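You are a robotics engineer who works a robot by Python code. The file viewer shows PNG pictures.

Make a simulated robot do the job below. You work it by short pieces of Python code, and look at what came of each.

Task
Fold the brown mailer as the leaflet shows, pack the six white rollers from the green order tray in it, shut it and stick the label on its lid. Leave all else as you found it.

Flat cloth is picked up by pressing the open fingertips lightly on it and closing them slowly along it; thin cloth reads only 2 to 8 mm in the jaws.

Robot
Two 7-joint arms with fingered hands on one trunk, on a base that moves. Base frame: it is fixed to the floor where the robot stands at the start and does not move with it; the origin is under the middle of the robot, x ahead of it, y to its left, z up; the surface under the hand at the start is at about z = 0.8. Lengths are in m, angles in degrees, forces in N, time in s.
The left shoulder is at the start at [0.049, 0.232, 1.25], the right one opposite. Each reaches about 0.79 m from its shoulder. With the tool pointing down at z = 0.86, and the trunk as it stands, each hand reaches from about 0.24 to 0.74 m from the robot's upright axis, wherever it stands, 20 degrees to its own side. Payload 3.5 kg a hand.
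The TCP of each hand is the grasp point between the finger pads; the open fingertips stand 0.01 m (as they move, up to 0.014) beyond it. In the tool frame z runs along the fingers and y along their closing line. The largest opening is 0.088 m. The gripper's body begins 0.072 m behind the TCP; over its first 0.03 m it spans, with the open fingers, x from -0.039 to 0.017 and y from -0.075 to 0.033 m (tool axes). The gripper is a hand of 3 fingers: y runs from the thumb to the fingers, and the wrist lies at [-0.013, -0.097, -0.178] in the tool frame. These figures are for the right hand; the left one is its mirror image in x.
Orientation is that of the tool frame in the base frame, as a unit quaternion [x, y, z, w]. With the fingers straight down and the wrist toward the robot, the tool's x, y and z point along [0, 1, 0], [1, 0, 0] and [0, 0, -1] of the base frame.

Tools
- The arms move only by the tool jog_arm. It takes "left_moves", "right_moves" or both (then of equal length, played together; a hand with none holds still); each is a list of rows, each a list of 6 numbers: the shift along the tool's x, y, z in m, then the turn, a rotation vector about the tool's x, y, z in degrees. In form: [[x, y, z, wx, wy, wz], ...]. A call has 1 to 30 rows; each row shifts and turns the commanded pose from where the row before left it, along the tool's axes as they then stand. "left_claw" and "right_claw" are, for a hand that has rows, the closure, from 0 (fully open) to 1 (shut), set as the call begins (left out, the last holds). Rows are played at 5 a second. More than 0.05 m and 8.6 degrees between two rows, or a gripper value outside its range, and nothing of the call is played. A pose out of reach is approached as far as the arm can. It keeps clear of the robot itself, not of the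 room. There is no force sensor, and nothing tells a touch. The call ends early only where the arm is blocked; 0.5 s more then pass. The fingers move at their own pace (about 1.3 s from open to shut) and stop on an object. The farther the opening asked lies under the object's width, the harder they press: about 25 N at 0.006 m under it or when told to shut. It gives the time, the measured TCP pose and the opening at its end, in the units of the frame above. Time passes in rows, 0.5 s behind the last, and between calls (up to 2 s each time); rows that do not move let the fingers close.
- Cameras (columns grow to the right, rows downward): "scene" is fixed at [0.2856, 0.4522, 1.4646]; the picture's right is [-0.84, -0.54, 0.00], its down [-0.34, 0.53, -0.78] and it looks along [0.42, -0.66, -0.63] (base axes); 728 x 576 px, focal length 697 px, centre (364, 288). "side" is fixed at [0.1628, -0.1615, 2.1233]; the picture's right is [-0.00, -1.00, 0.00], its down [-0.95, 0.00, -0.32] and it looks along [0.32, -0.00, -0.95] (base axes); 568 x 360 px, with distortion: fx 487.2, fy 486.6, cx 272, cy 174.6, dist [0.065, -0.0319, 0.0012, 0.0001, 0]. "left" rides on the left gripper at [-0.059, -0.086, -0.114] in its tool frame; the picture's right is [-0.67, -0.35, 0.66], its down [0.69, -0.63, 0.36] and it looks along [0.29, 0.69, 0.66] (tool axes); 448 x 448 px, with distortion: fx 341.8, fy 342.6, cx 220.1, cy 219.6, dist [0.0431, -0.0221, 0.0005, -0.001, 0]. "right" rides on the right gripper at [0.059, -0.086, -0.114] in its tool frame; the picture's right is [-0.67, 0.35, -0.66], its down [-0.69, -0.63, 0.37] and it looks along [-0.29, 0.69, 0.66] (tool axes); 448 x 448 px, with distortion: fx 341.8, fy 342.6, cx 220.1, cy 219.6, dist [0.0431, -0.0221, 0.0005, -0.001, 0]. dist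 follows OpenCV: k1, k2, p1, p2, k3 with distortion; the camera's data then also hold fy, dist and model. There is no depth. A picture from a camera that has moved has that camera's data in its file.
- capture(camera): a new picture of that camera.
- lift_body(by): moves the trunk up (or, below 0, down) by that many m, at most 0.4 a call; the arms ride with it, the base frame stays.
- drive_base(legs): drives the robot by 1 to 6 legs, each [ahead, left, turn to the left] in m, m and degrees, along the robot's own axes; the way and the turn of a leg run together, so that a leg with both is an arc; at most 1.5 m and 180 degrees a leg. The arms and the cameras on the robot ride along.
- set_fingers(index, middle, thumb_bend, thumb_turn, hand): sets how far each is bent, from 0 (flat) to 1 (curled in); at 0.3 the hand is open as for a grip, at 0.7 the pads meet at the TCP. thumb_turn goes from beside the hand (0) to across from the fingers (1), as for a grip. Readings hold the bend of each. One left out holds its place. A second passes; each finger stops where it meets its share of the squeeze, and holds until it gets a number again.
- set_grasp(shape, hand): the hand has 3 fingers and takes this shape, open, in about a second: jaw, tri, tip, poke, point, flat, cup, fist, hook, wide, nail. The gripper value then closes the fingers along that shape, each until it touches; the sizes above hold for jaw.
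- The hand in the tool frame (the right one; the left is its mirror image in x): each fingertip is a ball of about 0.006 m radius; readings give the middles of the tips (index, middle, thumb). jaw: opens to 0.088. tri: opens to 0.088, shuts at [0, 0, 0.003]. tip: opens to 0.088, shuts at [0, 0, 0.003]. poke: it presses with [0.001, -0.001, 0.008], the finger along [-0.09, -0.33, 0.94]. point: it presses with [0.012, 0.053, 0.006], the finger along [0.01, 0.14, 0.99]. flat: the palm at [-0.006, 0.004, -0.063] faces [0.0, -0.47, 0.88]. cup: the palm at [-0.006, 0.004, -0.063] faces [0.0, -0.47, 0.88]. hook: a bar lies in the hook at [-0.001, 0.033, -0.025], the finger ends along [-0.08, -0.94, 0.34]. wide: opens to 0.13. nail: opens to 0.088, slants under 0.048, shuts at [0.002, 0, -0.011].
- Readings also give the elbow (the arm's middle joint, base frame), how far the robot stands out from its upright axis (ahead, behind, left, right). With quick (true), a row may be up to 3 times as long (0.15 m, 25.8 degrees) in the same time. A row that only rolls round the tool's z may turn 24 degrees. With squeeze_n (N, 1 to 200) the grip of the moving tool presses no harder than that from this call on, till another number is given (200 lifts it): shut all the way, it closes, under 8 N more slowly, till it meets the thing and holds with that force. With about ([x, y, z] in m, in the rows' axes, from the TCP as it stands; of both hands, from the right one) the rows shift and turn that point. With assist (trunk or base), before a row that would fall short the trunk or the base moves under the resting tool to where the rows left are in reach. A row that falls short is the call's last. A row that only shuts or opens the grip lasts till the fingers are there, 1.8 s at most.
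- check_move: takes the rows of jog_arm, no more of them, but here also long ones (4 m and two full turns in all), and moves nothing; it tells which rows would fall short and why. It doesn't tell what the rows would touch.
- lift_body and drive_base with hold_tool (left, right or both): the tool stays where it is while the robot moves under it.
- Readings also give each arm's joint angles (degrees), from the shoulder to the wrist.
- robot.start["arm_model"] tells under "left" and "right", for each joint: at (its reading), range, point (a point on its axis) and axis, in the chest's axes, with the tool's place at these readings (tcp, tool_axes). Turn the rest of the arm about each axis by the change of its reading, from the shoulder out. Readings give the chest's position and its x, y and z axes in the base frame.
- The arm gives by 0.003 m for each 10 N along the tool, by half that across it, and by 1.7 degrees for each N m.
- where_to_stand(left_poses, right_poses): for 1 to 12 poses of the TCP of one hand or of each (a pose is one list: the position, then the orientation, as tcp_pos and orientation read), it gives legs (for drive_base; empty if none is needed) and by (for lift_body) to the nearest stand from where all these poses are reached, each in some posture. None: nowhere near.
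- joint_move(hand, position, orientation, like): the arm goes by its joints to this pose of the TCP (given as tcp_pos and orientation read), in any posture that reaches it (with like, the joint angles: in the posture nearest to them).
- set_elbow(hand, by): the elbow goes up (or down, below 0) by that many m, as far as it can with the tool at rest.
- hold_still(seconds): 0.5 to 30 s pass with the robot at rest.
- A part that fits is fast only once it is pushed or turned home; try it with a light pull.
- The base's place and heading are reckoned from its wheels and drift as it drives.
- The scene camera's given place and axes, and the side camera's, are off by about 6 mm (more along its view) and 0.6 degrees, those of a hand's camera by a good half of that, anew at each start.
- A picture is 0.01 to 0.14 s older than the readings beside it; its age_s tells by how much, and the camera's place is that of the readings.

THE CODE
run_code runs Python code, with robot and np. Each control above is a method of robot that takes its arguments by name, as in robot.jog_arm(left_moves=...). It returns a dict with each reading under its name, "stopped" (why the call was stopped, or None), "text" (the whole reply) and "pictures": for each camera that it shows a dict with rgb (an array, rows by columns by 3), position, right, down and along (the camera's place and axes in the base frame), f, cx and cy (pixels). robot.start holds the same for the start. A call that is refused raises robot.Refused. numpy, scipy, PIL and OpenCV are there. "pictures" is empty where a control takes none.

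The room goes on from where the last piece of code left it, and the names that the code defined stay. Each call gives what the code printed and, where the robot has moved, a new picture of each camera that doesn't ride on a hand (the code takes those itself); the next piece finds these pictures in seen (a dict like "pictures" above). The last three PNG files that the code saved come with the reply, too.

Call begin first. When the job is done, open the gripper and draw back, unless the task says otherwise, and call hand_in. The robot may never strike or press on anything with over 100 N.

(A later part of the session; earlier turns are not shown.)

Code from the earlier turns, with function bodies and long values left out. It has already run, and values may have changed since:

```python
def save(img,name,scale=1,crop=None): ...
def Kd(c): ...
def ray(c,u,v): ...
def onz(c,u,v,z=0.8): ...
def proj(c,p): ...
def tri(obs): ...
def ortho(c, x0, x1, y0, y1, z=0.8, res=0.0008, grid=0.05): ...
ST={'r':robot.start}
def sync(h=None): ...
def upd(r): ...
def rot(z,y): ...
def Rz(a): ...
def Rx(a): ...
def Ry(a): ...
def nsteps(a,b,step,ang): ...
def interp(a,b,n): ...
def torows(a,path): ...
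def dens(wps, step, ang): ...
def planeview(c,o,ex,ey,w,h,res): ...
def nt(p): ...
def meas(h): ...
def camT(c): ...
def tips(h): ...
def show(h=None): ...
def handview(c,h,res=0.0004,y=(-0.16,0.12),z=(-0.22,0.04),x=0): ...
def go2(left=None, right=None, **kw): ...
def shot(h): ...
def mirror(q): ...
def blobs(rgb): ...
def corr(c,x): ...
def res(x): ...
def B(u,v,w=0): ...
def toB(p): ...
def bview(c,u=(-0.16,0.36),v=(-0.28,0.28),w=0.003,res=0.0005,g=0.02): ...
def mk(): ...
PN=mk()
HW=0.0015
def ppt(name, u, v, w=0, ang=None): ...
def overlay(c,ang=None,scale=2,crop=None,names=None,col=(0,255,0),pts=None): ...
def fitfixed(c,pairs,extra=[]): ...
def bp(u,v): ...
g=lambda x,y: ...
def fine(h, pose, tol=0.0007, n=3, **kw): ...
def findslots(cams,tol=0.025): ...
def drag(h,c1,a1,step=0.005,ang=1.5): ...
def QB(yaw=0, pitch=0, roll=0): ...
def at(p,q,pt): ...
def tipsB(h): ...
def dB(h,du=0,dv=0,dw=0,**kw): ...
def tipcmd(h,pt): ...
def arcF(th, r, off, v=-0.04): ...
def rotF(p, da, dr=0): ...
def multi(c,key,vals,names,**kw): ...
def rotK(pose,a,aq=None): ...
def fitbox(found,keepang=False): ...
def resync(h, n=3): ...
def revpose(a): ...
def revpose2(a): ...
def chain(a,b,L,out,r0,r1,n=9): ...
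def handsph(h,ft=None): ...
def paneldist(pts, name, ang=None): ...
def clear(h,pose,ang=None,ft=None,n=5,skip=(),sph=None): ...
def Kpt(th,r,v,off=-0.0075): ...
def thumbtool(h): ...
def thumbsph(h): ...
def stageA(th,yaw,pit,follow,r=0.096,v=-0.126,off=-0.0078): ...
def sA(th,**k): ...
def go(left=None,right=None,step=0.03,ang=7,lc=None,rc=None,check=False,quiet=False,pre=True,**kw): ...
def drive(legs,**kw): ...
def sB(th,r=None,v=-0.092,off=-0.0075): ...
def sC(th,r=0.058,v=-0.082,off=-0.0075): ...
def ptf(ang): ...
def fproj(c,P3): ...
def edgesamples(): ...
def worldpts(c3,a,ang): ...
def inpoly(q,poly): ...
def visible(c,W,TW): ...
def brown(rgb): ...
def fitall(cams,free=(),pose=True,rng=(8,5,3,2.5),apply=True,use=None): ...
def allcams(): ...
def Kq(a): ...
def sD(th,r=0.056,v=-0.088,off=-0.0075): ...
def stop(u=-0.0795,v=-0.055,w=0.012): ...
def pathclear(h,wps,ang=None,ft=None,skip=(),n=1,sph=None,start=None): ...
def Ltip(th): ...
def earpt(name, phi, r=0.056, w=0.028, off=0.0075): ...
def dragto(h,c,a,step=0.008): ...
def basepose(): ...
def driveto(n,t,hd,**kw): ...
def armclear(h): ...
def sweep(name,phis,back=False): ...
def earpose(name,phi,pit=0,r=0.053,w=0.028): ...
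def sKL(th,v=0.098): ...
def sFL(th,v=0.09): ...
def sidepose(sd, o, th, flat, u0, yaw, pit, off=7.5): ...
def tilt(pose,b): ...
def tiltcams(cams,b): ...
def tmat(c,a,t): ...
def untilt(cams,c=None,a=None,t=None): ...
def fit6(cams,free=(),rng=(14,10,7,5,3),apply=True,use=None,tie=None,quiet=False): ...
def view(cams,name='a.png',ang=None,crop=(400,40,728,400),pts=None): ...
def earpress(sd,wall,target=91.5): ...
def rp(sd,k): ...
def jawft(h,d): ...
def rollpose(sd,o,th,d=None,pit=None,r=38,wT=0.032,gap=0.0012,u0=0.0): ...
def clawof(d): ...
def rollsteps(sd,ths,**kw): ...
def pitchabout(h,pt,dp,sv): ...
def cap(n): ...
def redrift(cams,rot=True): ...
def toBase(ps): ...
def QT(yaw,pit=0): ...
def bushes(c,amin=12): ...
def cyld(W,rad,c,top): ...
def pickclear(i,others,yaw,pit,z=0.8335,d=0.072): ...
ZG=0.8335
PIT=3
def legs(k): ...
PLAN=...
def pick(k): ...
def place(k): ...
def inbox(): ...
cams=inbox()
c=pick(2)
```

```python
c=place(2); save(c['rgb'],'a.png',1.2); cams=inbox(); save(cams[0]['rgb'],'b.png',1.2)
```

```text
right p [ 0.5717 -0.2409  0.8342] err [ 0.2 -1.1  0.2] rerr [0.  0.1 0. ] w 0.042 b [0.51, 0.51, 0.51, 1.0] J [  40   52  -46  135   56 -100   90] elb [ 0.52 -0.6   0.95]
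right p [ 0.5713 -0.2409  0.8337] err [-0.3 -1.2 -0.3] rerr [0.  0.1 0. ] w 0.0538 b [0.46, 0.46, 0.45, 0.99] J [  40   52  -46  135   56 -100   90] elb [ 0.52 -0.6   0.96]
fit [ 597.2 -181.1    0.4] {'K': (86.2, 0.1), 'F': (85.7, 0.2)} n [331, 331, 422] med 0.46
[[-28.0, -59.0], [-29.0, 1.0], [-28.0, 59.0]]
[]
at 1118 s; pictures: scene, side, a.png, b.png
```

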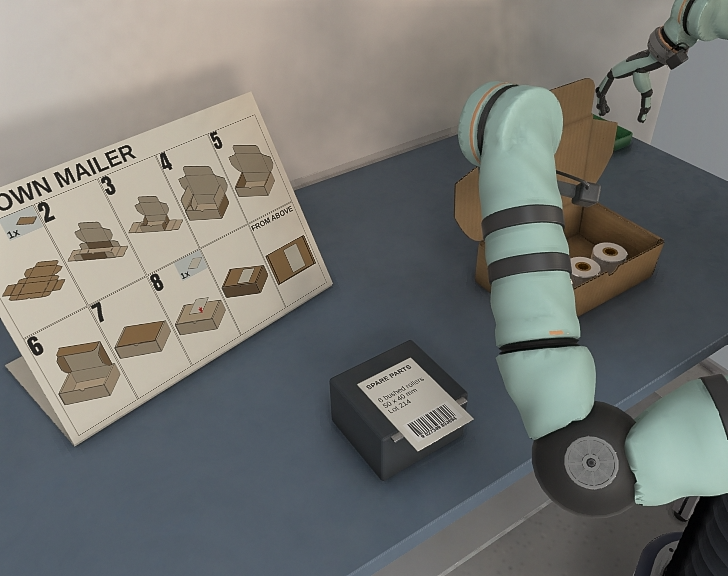

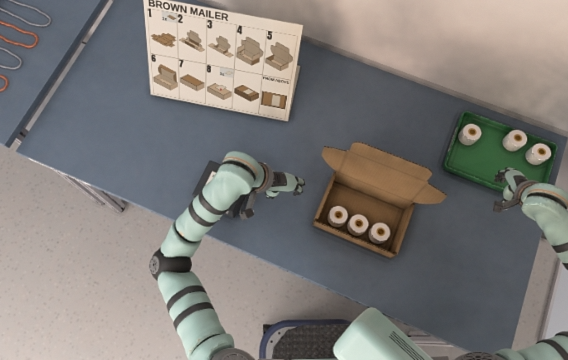

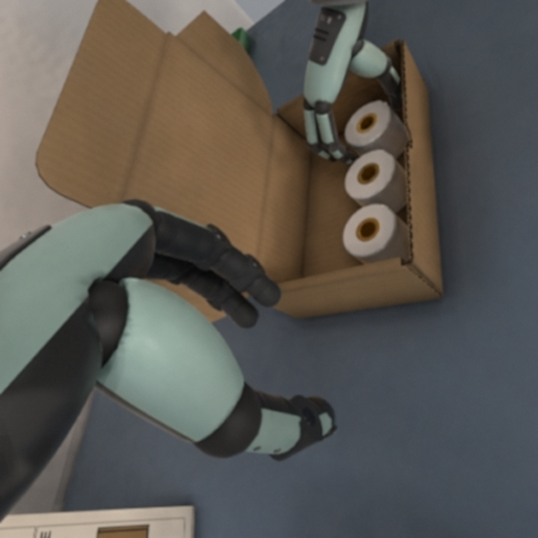

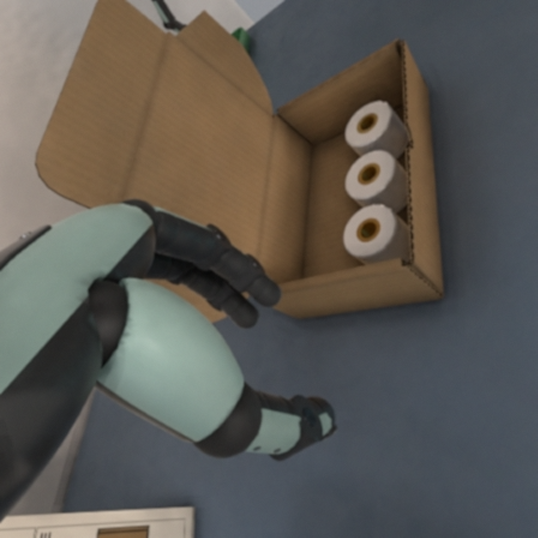

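```python
c=pick(3); save(c['rgb'],'a.png',1.2); save(cap('right')['rgb'],'b.png',1.2)
```

```text
seen off [-3.3 -1.4  0. ]
right p [ 0.9481 -0.3796  0.8346] err [2.8 1.3 1.1] rerr [ 0.1 -0.4 -0.2] w 0.0424 b [0.53, 0.53, 0.5, 1.0] J [ 61  47 -29  50  60 -64  40] elb [ 0.58 -0.53  1.01]
right p [ 0.9448 -0.3806  0.9193] err [-0.5  0.3  0.8] rerr [ 0.1 -0.4 -0.2] w 0.0414 b [0.54, 0.53, 0.5, 1.0] J [ 65  51 -26  57  66 -77  45] elb [ 0.58 -0.54  1.04]
at 1127 s; pictures: scene, side, a.png, b.png
```

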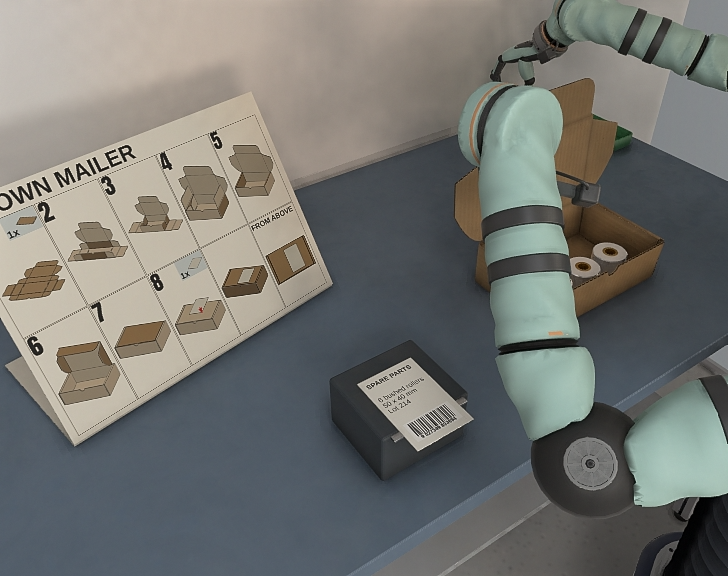

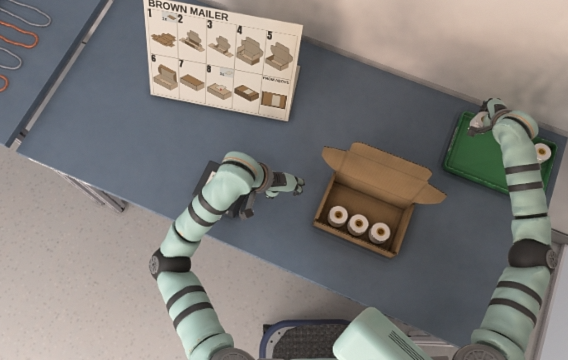

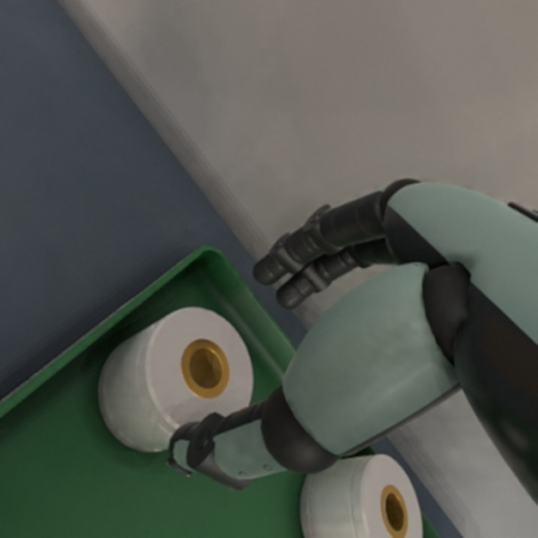

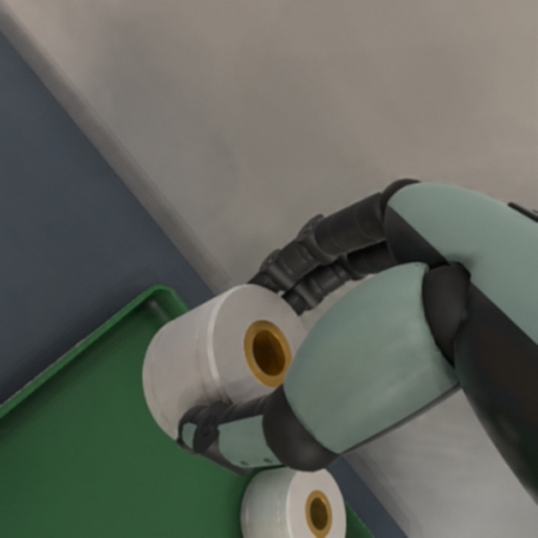

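```python
c=cap('right'); p,q=meas('right')
print(bushes(c), [np.round(q.inv().apply(onz(c,u,v,p[2]+0.009)-p)*1000,1) for u,v in bushes(c)])
print(PIT,ZG, ST['r']['right_fingertips'])
for uu in (0.028,0.031):
  for yq in (46,55):
    put=at(B(uu,0.058,ZG-0.8+0.0005),QB(yq,PIT),[-0.001,0,0])
    for ft in (None,jawft(0.067) if True else None):
        S_,N=handsph('right',ft); W=put[0]+put[1].apply(S_[:,:3])
        print(uu,yq,clear('right',put,ft=ft,n=3),[round(cyld(W,S_[:,3],B(-0.028,v,0),0.8425)*1000,1) for v in (0.059,0,-0.059)])
```

```text
[(np.float64(222.25), np.float64(293.8578680203046))] [array([-3.1, -4.9, -9.3])]
3 0.8335 [[0.005, 0.0245, 0.0032], [-0.0097, 0.025, 0.0038], [0.0007, -0.0318, 0.0019]]
Traceback (most recent call last):
  File "code155", line 7, in <module>
    for ft in (None,jawft(0.067) if True else None):
                    ~~~~~^^^^^^^
TypeError: jawft() missing 1 required positional argument: 'd'
at 1127 s; pictures: none, as the robot has not moved
```

```python
for uu in (0.028,0.031):
  for yq in (46,55):
    put=at(B(uu,0.058,ZG-0.8+0.0005),QB(yq,PIT),[-0.001,0,0])
    for ft in (None,jawft('right',0.067)):
        S_,N=handsph('right',ft); W=put[0]+put[1].apply(S_[:,:3])
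        print(uu,yq,clear('right',put,ft=ft,n=3),[round(cyld(W,S_[:,3],B(-0.028,v,0),0.8425)*1000,1) for v in (0.059,0,-0.059)])
```

```text
0.028 46 [(4.0, 'K', 'middle'), (4.1, 'lid', 'middle'), (7.7, 'iL', 'index')] [np.float64(1.9), np.float64(10.5), np.float64(64.5)]
0.028 46 [(0.6, 'K', 'middle'), (1.2, 'lid', 'middle'), (4.6, 'iL', 'index')] [np.float64(2.5), np.float64(9.4), np.float64(63.5)]
0.028 55 [(5.5, 'iL', 'index'), (5.6, 'sL', 'index'), (8.3, 'K', 'middle')] [np.float64(7.8), np.float64(9.3), np.float64(60.5)]
0.028 55 [(1.7, 'iL', 'index'), (2.0, 'sL', 'index'), (5.2, 'eKL', 'index')] [np.float64(8.6), np.float64(8.3), np.float64(59.5)]
0.031 46 [(1.0, 'K', 'middle'), (1.1, 'lid', 'middle'), (7.7, 'iL', 'index')] [np.float64(4.0), np.float64(12.3), np.float64(65.2)]
0.031 46 [(-2.4, 'K', 'middle'), (-1.8, 'lid', 'middle'), (4.6, 'iL', 'index')] [np.float64(4.5), np.float64(11.1), np.float64(64.2)]
0.031 55 [(5.3, 'K', 'middle'), (5.5, 'iL', 'index'), (5.5, 'lid', 'middle')] [np.float64(9.9), np.float64(11.3), np.float64(61.3)]
0.031 55 [(1.7, 'iL', 'index'), (2.0, 'sL', 'index'), (2.6, 'K', 'middle')] [np.float64(10.6), np.float64(10.4), np.float64(60.4)]
at 1127 s; pictures: none, as the robot has not moved
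```

```python
PLAN[3]=(1,10,(0.030,0.058),51); PLAN[4]=(4,5,(0.029,0.0),48); PLAN[5]=(3,10,(0.029,-0.058),48)
c=place(3); save(c['rgb'],'a.png',1.2); cams=inbox(); save(cams[0]['rgb'],'b.png',1.2)
```

```text
right p [ 0.6273 -0.124   0.8352] err [ 1.3 -1.8  1.2] rerr [ 0.3 -0.1 -0.3] w 0.0406 b [0.54, 0.53, 0.5, 1.0] J [ 52  35 -44 108  58 -89  64] elb [ 0.54 -0.5   0.94]
right p [ 0.6274 -0.1241  0.8354] err [ 1.3 -1.9  1.4] rerr [ 0.3  0.  -0.4] w 0.0552 b [0.45, 0.45, 0.45, 0.99] J [ 52  35 -44 108  58 -89  64] elb [ 0.54 -0.5   0.94]
fit [ 598.2 -182.4    0.6] {'K': (86.4, 0.1), 'F': (86.0, 0.2)} n [353, 339, 405] med 0.39
[[-26.0, -61.0], [-27.0, -1.0], [-26.0, 58.0], [33.0, 51.0]]
[[-30.0, 1.0], [-29.0, -59.0]]
at 1146 s; pictures: scene, side, a.png, b.png
```

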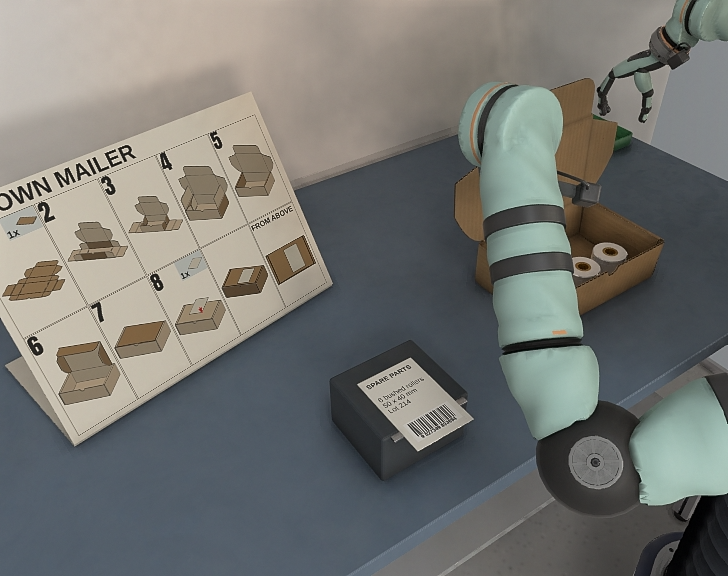

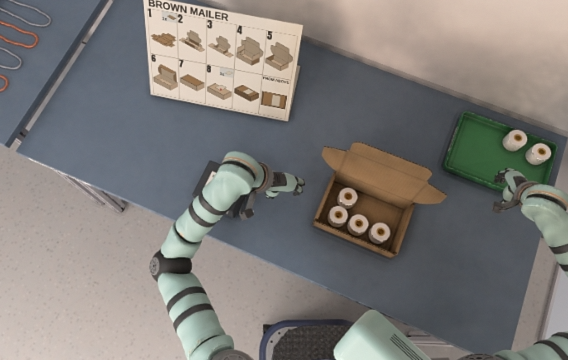

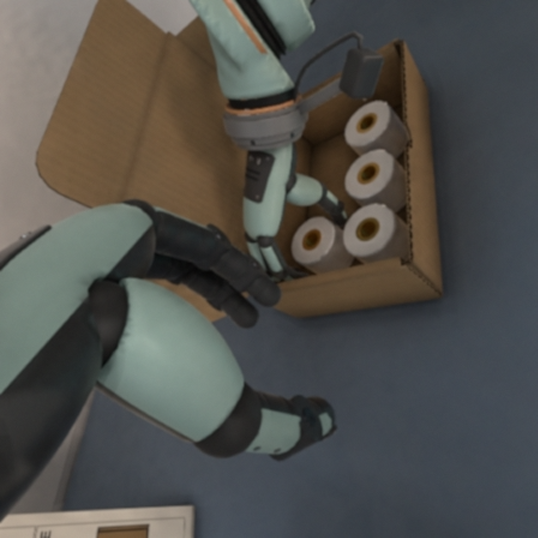

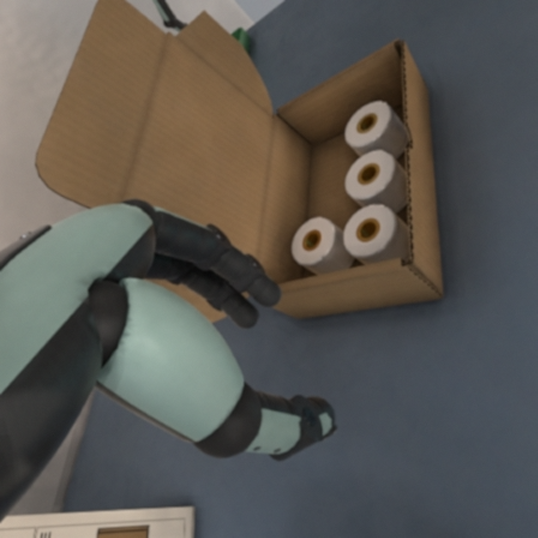

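```python
INB=[(-0.028,0.059),(-0.029,0),(-0.028,-0.060),(0.032,0.052)]
def slotcheck(u,v,yq,extra=[]):
    put=at(B(u,v,ZG-0.8+0.0005),QB(yq,PIT),[-0.001,0,0]); o=[]
    for ft in (jawft('right',0.056),jawft('right',0.067)):
        S_,N=handsph('right',ft); W=put[0]+put[1].apply(S_[:,:3])
        o.append((clear('right',put,ft=ft,n=1)[0],[round(float(cyld(W,S_[:,3],B(a,b,0),0.8425))*1000,1) for a,b in INB+extra]))
    return o
for u,v,yq in [(0.028,-0.005,40),(0.027,-0.005,44),(0.029,-0.006,48),(0.027,-0.007,42)]: print(u,v,yq,slotcheck(u,v,yq))
for u,v,yq in [(0.028,-0.062,40),(0.027,-0.062,44),(0.029,-0.062,48)]: print(u,v,yq,slotcheck(u,v,yq,[(0.028,-0.006)]))
c=pick(4); save(c['rgb'],'a.png',1.2); c=cap('right'); save(c['rgb'],'b.png',1.2);p,q=meas('right')
print(bushes(c), [np.round(q.inv().apply(onz(c,u,v,p[2]+0.009)-p)*1000,1) for u,v in bushes(c)])
```

```text
0.028 -0.005 40 [((-0.0, 'K', 'middle'), [52.5, 2.3, 12.4, 3.2]), ((-2.4, 'K', 'middle'), [54.1, 2.0, 8.5, 2.6])]
0.027 -0.005 44 [((2.6, 'K', 'middle'), [50.4, 3.9, 10.8, 0.6]), ((0.4, 'K', 'middle'), [52.1, 4.0, 6.9, -0.5])]
0.029 -0.006 48 [((2.5, 'K', 'middle'), [50.6, 8.3, 10.5, 0.4]), ((0.4, 'K', 'middle'), [52.0, 8.7, 6.5, -1.1])]
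0.027 -0.007 42 [((1.8, 'K', 'middle'), [52.4, 4.0, 9.6, 3.5]), ((-0.6, 'K', 'middle'), [54.2, 4.2, 5.8, 2.4])]
0.028 -0.062 40 [((-0.0, 'K', 'middle'), [89.2, 50.9, -0.2, 55.2, 4.5]), ((-2.4, 'K', 'middle'), [89.3, 52.4, -0.6, 53.6, 4.4])]
0.027 -0.062 44 [((2.6, 'K', 'middle'), [86.0, 50.3, 1.2, 53.1, 1.7]), ((0.4, 'K', 'middle'), [85.8, 52.2, 1.3, 51.2, 1.1])]
0.029 -0.062 48 [((2.5, 'K', 'middle'), [84.7, 50.1, 5.0, 51.7, 0.7]), ((0.4, 'K', 'middle'), [84.4, 51.7, 5.2, 49.7, -0.2])]
seen off [-1.5 -0.9  0. ]
right p [ 0.9619 -0.5727  0.8336] err [-0.1 -0.7  0.1] rerr [ 0.4  0.2 -0.1] w 0.0419 b [0.53, 0.53, 0.49, 1.0] J [ 58  55 -13  30  70 -57   8] elb [ 0.57 -0.57  1.03]
right p [ 0.9639 -0.5734  0.9183] err [ 1.9 -1.4 -0.2] rerr [ 0.4  0.2 -0.1] w 0.0413 b [0.53, 0.53, 0.49, 1.0] J [ 60  60 -11  39  72 -71  18] elb [ 0.57 -0.59  1.06]
[(np.float64(39.80941533788914), np.float64(222.79726651480638)), (np.float64(219.04836759371221), np.float64(289.1559854897219))] [array([ 64.3, -30.9, -10.1]), array([-0.6, -2.8, -9.2])]
at 1156 s; pictures: scene, side, a.png, b.png
```

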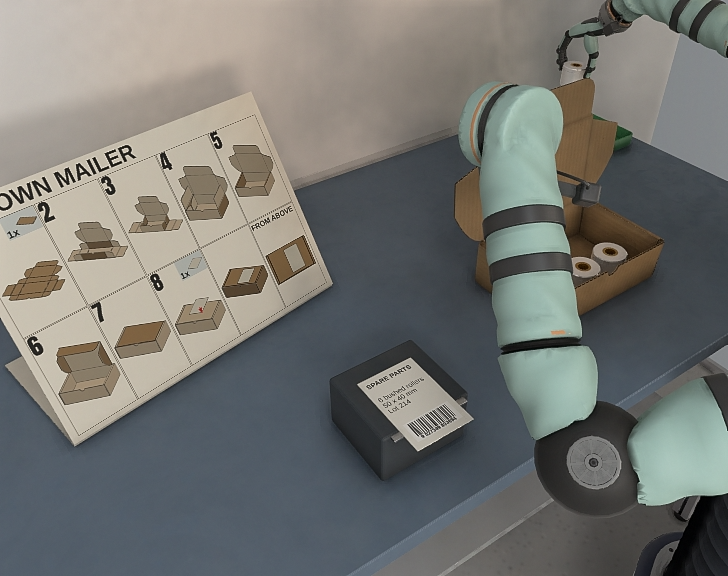

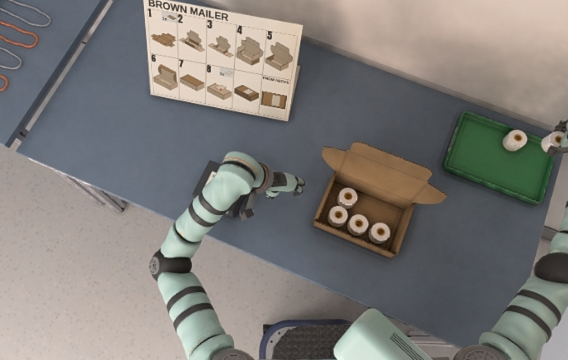

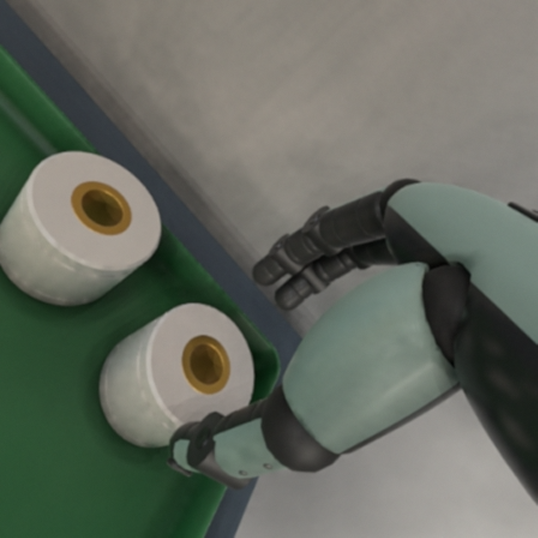

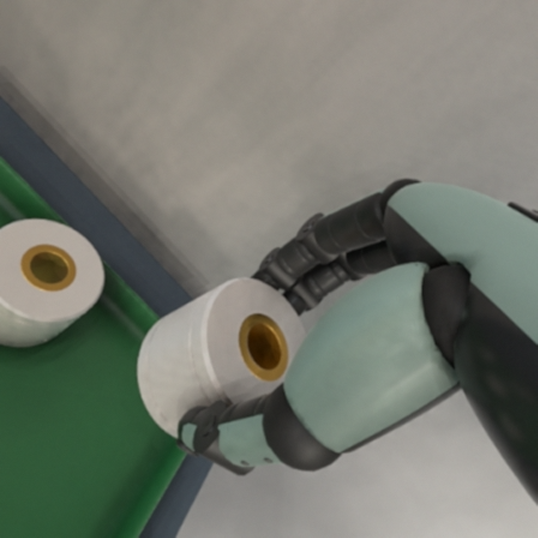

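```python
PLAN[4]=(4,5,(0.028,-0.0035),43)
c=place(4); save(c['rgb'],'a.png',1.2); cams=inbox(); save(cams[0]['rgb'],'b.png',1.2)
g=legs(5); print(go(right=[g[1],g[0]],check=True)); print(ST['r']['text'])
```

```text
right p [ 0.626  -0.1833  0.833 ] err [ 0.4  1.6 -1. ] rerr [-0.2 -0.1  0. ] w 0.0408 b [0.53, 0.54, 0.51, 1.0] J [ 44  41 -40 118  57 -94  72] elb [ 0.53 -0.54  0.94]
right p [ 0.6252 -0.1846  0.8322] err [-0.3  0.4 -1.8] rerr [-0.2 -0.3  0. ] w 0.0542 b [0.45, 0.45, 0.46, 0.99] J [ 44  41 -40 118  57 -94  72] elb [ 0.53 -0.54  0.94]
fit [ 597.1 -180.7    0.4] {'K': (86.2, 0.1), 'F': (85.6, 0.2)} n [351, 343, 435] med 0.47
[[-27.0, -60.0], [-29.0, 1.0], [26.0, -4.0], [-27.0, 59.0], [31.0, 52.0]]
[[-27.0, -61.0]]
11 rows: every row is in reach
True
t: 1174.7
left_tcp_pos: [0.4874, -0.1837, 1.0033]
left_orientation: [0.994, 0.105, 0.001, -0.001]
left_grip_width: 0.0432
left_shape: jaw
left_bend: [0.51, 0.5, 0.5, 1.0]
left_fingertips: [[-0.0065, 0.0272, 0.0033], [0.0093, 0.0285, 0.0038], [-0.0002, -0.0291, 0.002]]
left_joint angles: [61.2, 41.7, -17.3, 104.8, 124.3, -118.2, 19.4]
left_elbow: [0.3151, 0.0724, 1.0049]
right_tcp_pos: [0.5163, -0.7262, 0.9312]
right_orientation: [0.755, 0.654, -0.03, -0.031]
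right_grip_width: 0.0546
right_shape: jaw
right_bend: [0.45, 0.45, 0.46, 0.99]
right_fingertips: [[0.0057, 0.0336, 0.004], [-0.0088, 0.0335, 0.0032], [0.0005, -0.0339, 0.0022]]
right_joint angles: [27.3, 74.5, -4.1, 108.0, 89.4, -95.8, 64.6]
right_elbow: [0.1762, -0.8329, 1.0459]
right joints allow a turn about the tool's z of: [70.0, -110.0]
trunk travel left (down, up): [-0.199, 0.256]
robot x, y, heading: [0.0055, -0.318, 1.4]
stands out: [0.566, 0.264, 0.457, 0.593]
chest position: [0.0275, -0.3181, 1.1193]
chest axes: [[0.984, 0.023, -0.1765], [-0.0232, 0.9997, 0.0008], [0.1765, 0.0033, 0.9843]]
at 1175 s; pictures: scene, side, a.png, b.png
```

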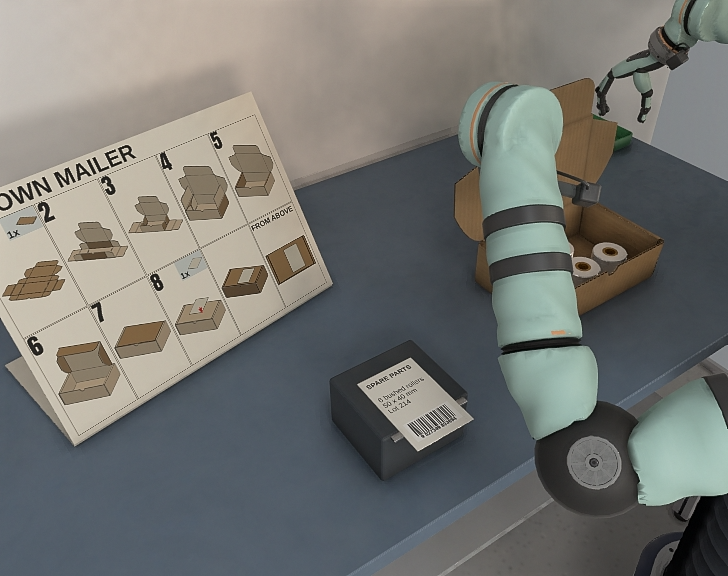

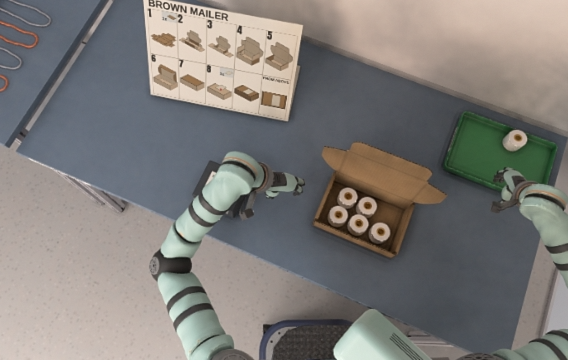

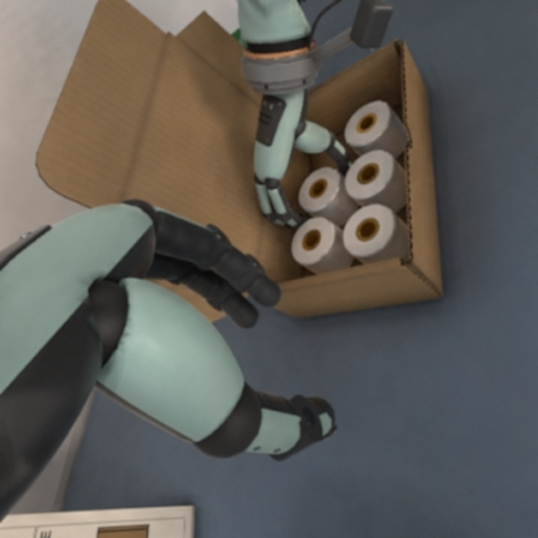

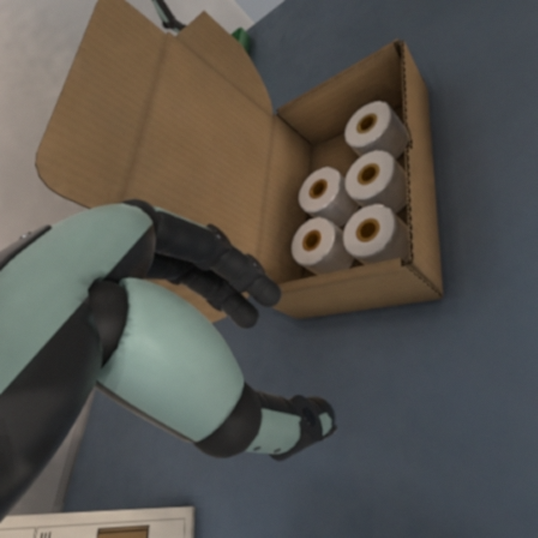

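```python
c=pick(5); save(c['rgb'],'a.png',1.2); c=cap('right'); save(c['rgb'],'b.png',1.2);p,q=meas('right')
print(bushes(c), [np.round(q.inv().apply(onz(c,u,v,p[2]+0.0075)-p)*1000,1) for u,v in bushes(c)])
```

```text
seen off [-3.1 -1.7  0. ]
right p [ 0.977  -0.5059  0.8355] err [-0.5 -3.4  0.5] rerr [ 0.1 -0.1 -0.2] w 0.0422 b [0.51, 0.53, 0.5, 1.0] J [ 67  48 -14  21  67 -55   3] elb [ 0.59 -0.52  1.05]
right p [ 0.9755 -0.5058  0.9217] err [-2.1 -3.3  1.7] rerr [ 0.1 -0.1 -0.2] w 0.0412 b [0.52, 0.54, 0.5, 1.0] J [ 66  54 -12  36  68 -71  17] elb [ 0.59 -0.55  1.07]
[(np.float64(212.7705601907032), np.float64(282.31168057210965))] [array([ 2.9, -3. , -7.7])]
at 1185 s; pictures: scene, side, a.png, b.png
```

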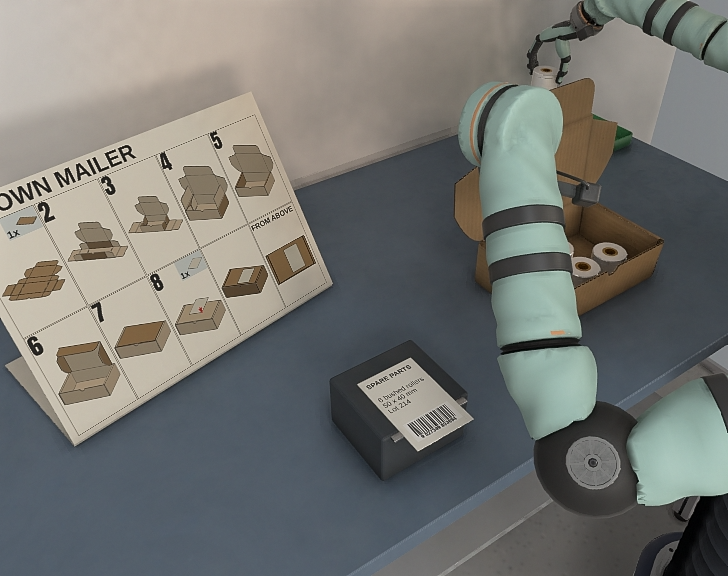

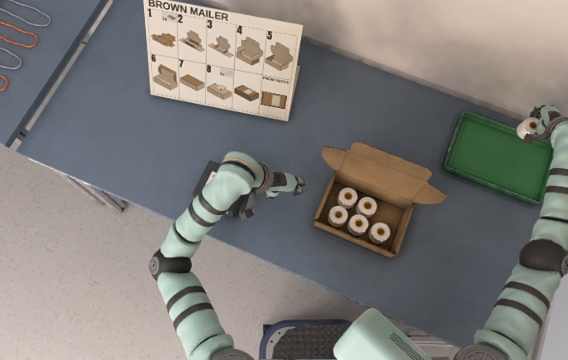

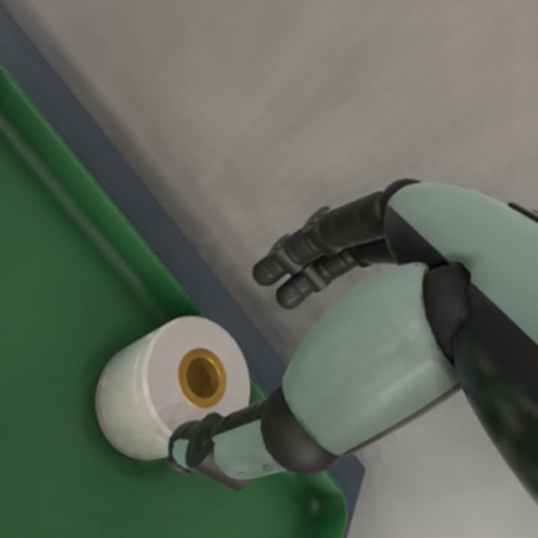

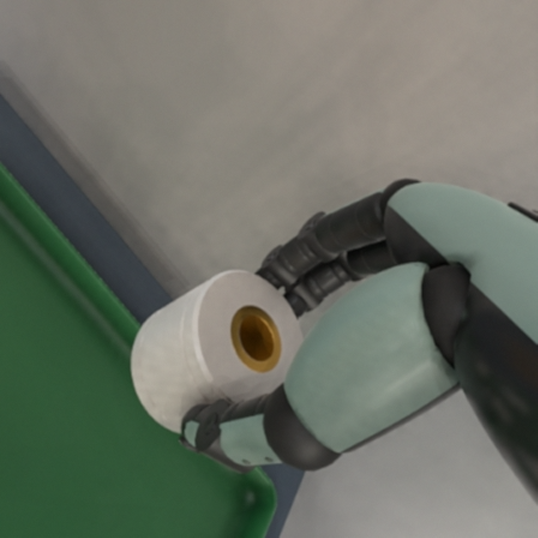

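```python
INB=[(-0.028,0.059),(-0.029,0),(-0.028,-0.060),(0.031,0.052),(0.026,-0.004)]
print(slotcheck(0.031,-0.062,50))
PLAN[5]=(3,10,(0.031,-0.062),50)
c=place(5); save(c['rgb'],'a.png',1.2); cams=inbox(); save(cams[0]['rgb'],'b.png',1.5)
```

```text
[((1.7, 'K', 'middle'), [84.8, 50.9, 7.7, 51.5, 3.6]), ((-0.3, 'K', 'middle'), [84.4, 52.3, 7.9, 49.4, 2.7])]
right p [ 0.6268 -0.2433  0.8376] err [-0.9 -1.5  2.1] rerr [-0.1  0.2  0.1] w 0.041 b [0.51, 0.54, 0.51, 1.0] J [ 32  46 -26 123  64 -90  54] elb [ 0.49 -0.6   0.92]
right p [ 0.6273 -0.2431  0.8376] err [-0.5 -1.3  2.1] rerr [-0.1  0.2  0.1] w 0.0538 b [0.46, 0.45, 0.45, 0.99] J [ 32  46 -26 123  64 -90  54] elb [ 0.49 -0.6   0.92]
fit [ 597.2 -180.8    0.4] {'K': (86.2, 0.1), 'F': (85.8, 0.2)} n [346, 336, 451] med 0.44
[[-27.0, -60.0], [25.0, -61.0], [-28.0, 0.0], [27.0, -5.0], [-27.0, 58.0], [32.0, 52.0]]
[]
at 1204 s; pictures: scene, side, a.png, b.png
```

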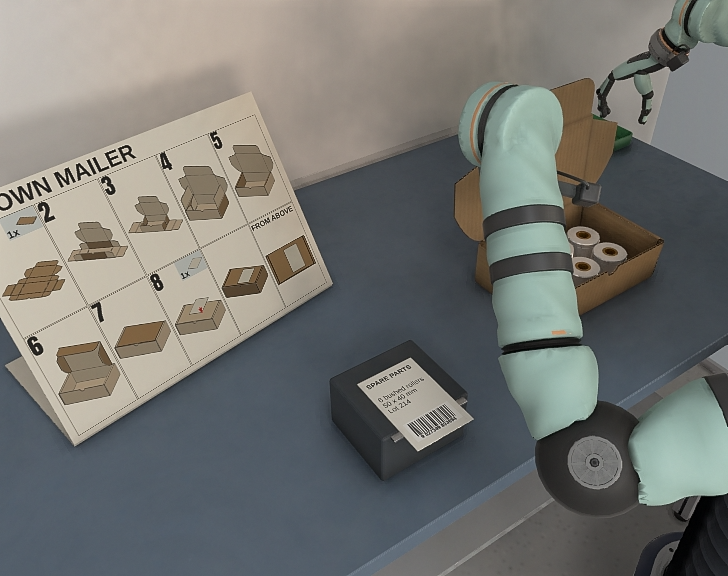

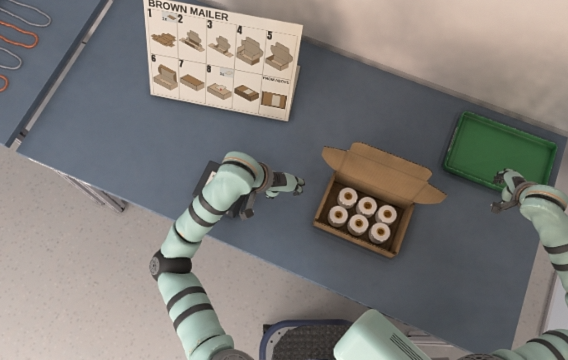

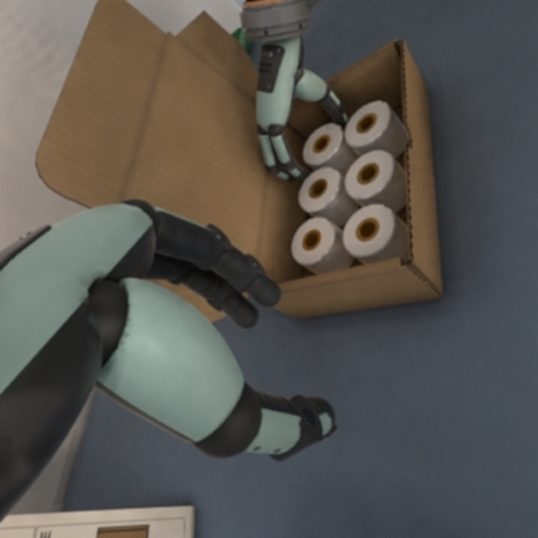

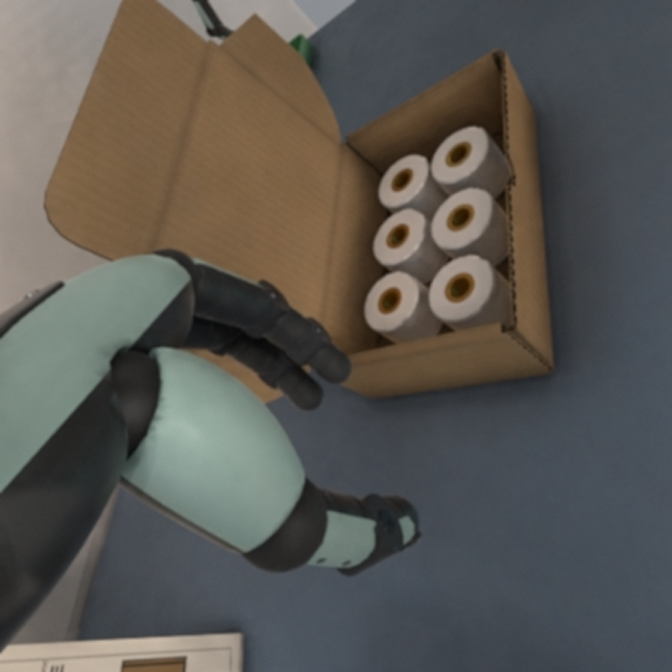

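```python
INB=[(-0.028,0.059),(-0.029,0),(-0.028,-0.060),(0.031,0.052),(0.026,-0.004),(0.025,-0.061)]
for k in ('floor','F','K','lid','tuck','dL'): print(k,PN[k])
print(HW)
c=cap('scene'); save(c['rgb'],'a.png',4.5,crop=(40,200,340,430))
view(cams,'b.png')
```

```text
floor (None, None, [(-71.5, -112.5), (71.5, -112.5), (71.5, 112.5), (-71.5, 112.5)])
F ('floor', ((-71.5, 0), (0, 1)), [(-71.5, -110), (-139, -110), (-139, 110), (-71.5, 110)])
K ('floor', ((71.5, 0), (0, -1)), [(71.5, -110), (138, -110), (138, 110), (71.5, 110)])
lid ('K', ((138, 0), (0, -1)), [(138, -102.5), (278, -102.5), (278, 102.5), (138, 102.5)])
tuck ('lid', ((278, 0), (0, -1)), [(278, -98), (322, -98), (335, -92), (340, -80), (340, 80), (335, 92), (322, 98), (278, 98)])
dL ('lid', ((0, 102.5), (1, 0)), [(141, 102.5), (142, 113), (152, 128), (172, 145), (200, 161), (253, 161), (272, 102.5)])
0.0015
at 1204 s; pictures: a.png, b.png
```

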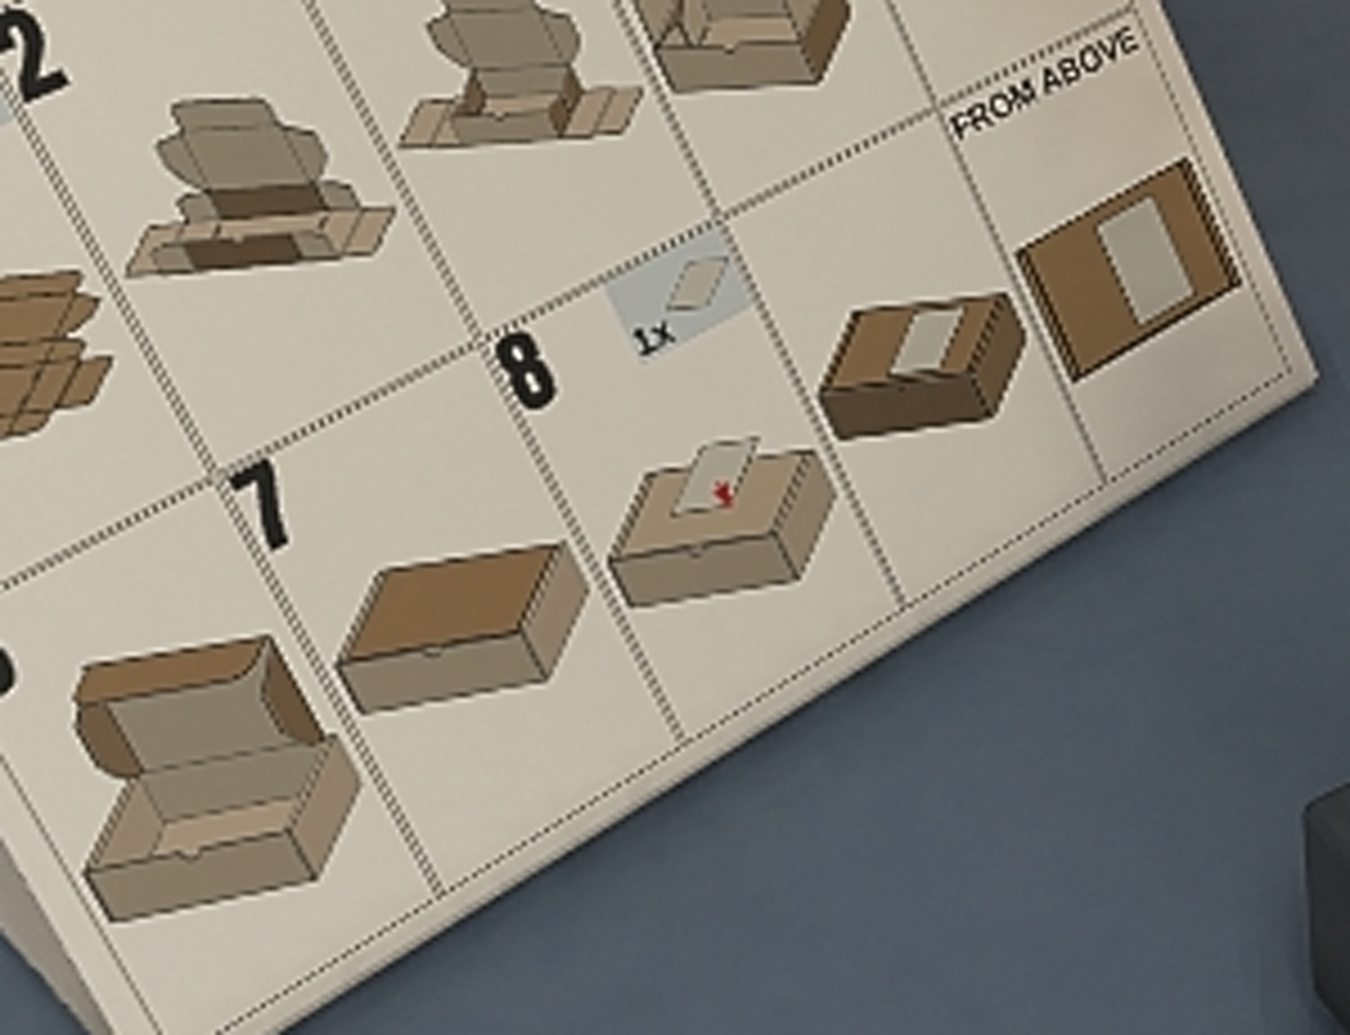

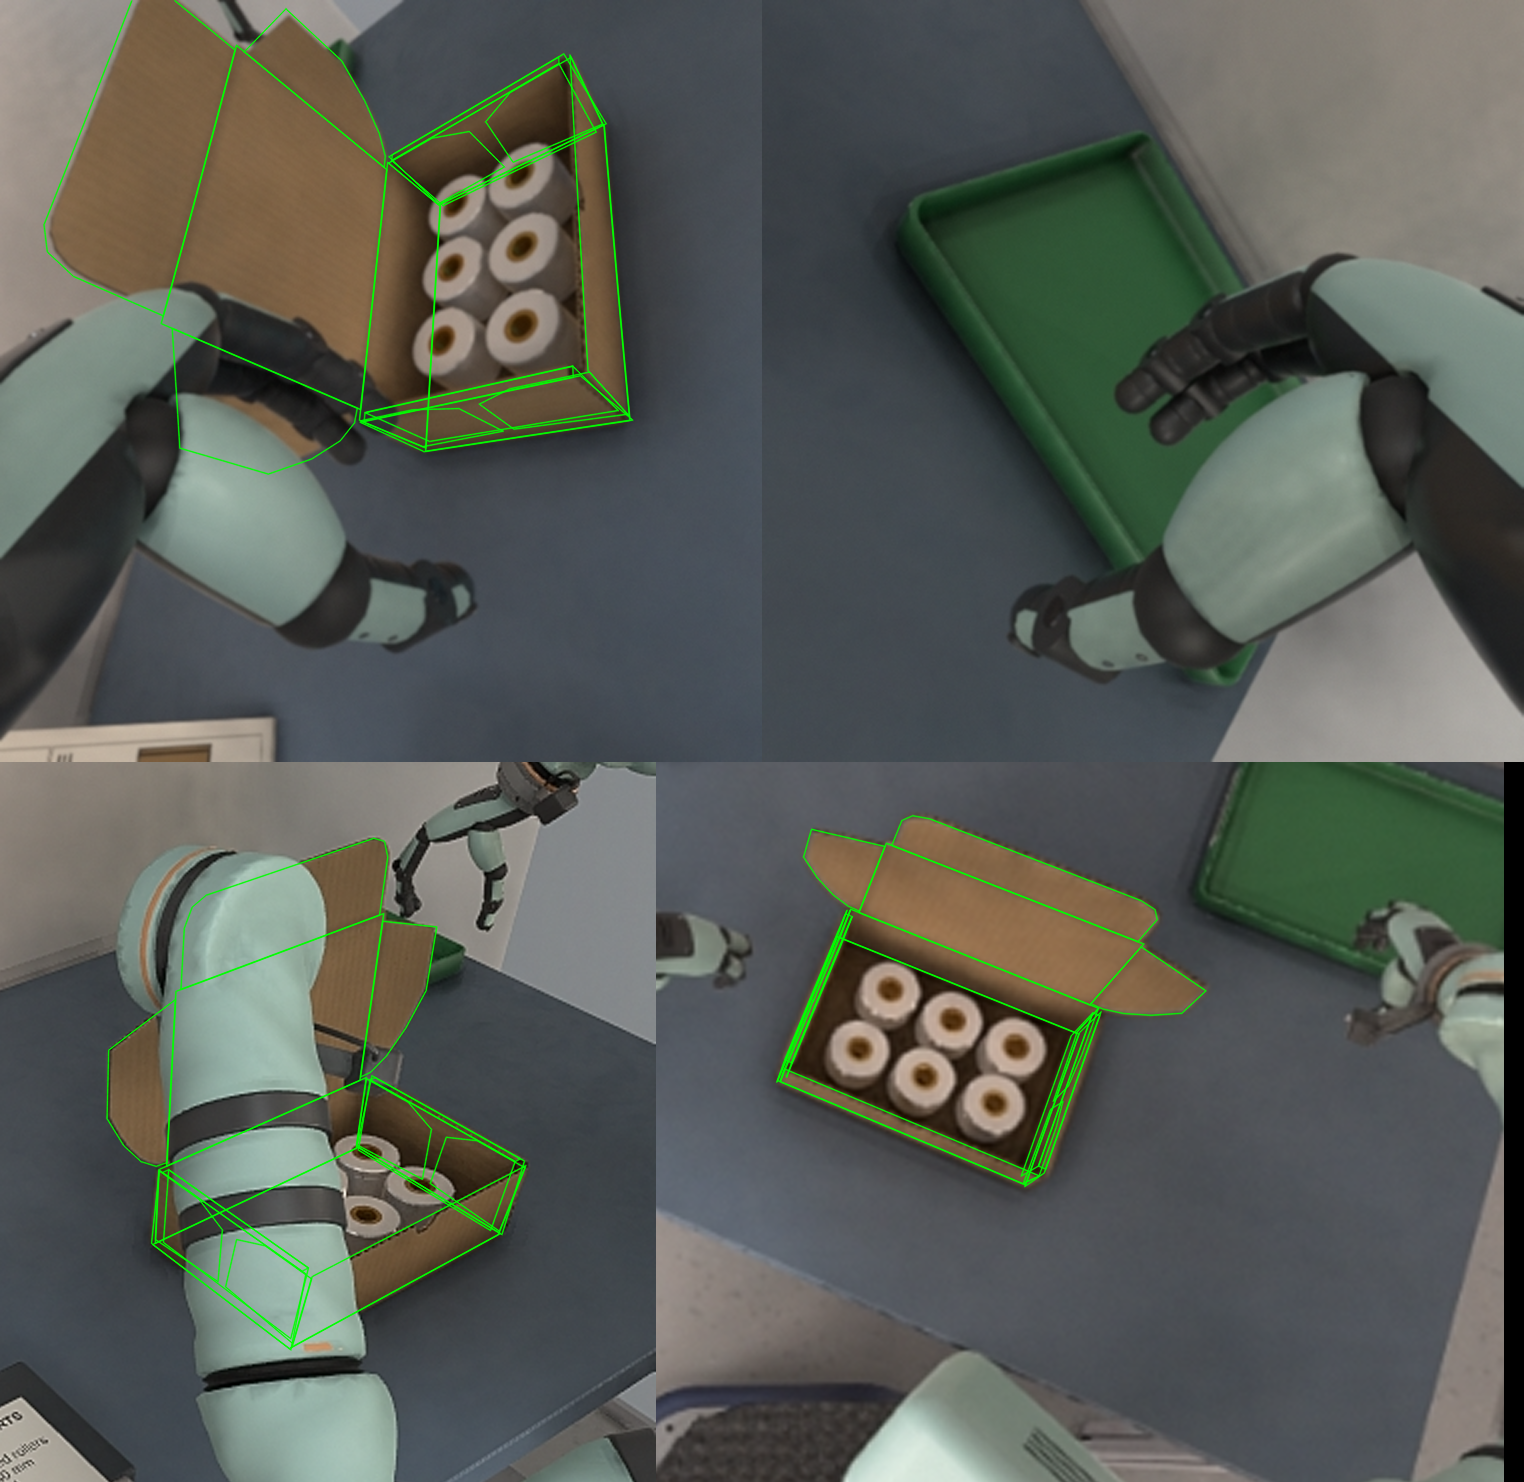

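```python
print(basepose())
```

```text
(array([ 0.1293, -0.2906]), 24.4)
at 1204 s; pictures: none, as the robot has not moved
```

```python
go(left=(np.array([0.45,0.10,1.01]),QT(-25,10)),right=(np.array([0.64,-0.48,1.01]),QT(50,10)),rc=1,lc=1)
upd(robot.lift_body(by=0.12)); sync()
drive([[-0.015,0,-24.4]])
print(basepose()); driveto(0.115,-0.18,0.0); print(basepose()); show()
print(ST['r']['text'])
```

```text
left p [0.4506 0.1023 1.0111] err [0.6 2.3 1.1] rerr [ 0.1 -0.  -0.2] w 0.0002 b [0.7, 0.72, 0.7, 1.0] J [  37   52    6  124  113 -108   32] elb [0.14 0.22 0.97]
right p [ 0.6399 -0.4804  1.0097] err [-0.1 -0.4 -0.3] rerr [0.  0.3 0. ] w 0.0001 b [0.7, 0.71, 0.7, 1.0] J [ -2  65  41 128 115 -95  28] elb [ 0.39 -0.74  1.01]
base [ 0.1119 -0.2876] -0.3000000000000007 [0.489, 0.258, 0.58, 0.607]
(array([ 0.1119, -0.2876]), -0.3000000000000007)
base [ 0.1132 -0.1924] -0.10000000000000142 [0.489, 0.257, 0.585, 0.602]
(array([ 0.1132, -0.1924]), -0.10000000000000142)
left p [0.5727 0.0352 1.1325] err [0. 0. 0.] rerr [0. 0. 0.] w 0.0002 b [0.72, 0.71, 0.73, 1.0] J [ 43  75 -24 117 111 -69  16] elb [0.29 0.32 1.21]
right p [ 0.5047 -0.571   1.1313] err [0. 0. 0.] rerr [0. 0. 0.] w 0.0001 b [0.7, 0.72, 0.7, 1.0] J [-13  84  29 121 111 -67  18] elb [ 0.13 -0.74  1.22]
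t: 1211.7
left_tcp_pos: [0.5409, -0.1914, 1.1325]
left_orientation: [0.984, 0.154, 0.013, 0.09]
left_grip_width: 0.0002
left_shape: jaw
left_bend: [0.72, 0.71, 0.73, 1.0]
left_fingertips: [[-0.0046, -0.0014, 0.002], [0.0078, 0.0023, 0.003], [0.0017, 0.0007, -0.0001]]
left_joint angles: [43.1, 75.3, -23.9, 116.6, 110.6, -69.3, 16.0]
left_elbow: [0.388, 0.1783, 1.2107]
right_tcp_pos: [0.2415, -0.7228, 1.1313]
right_orientation: [0.689, 0.72, 0.062, 0.059]
right_grip_width: 0.0001
right_shape: jaw
right_bend: [0.7, 0.72, 0.7, 1.0]
right_fingertips: [[0.0029, 0.0022, 0.0033], [-0.0094, 0.0008, 0.0033], [-0.0023, -0.0028, 0.0015]]
right_joint angles: [-13.4, 83.5, 29.2, 121.4, 110.8, -67.3, 18.0]
right_elbow: [-0.1659, -0.7307, 1.2187]
trunk travel left (down, up): [-0.317, 0.137]
robot x, y, heading: [0.029, -0.2213, -23.1]
stands out: [0.489, 0.257, 0.585, 0.602]
chest position: [0.0198, -0.2123, 1.2417]
chest axes: [[0.9183, -0.3924, -0.0532], [0.3928, 0.9196, -0.0032], [0.0502, -0.0179, 0.9986]]
at 1212 s; pictures: scene, side
```

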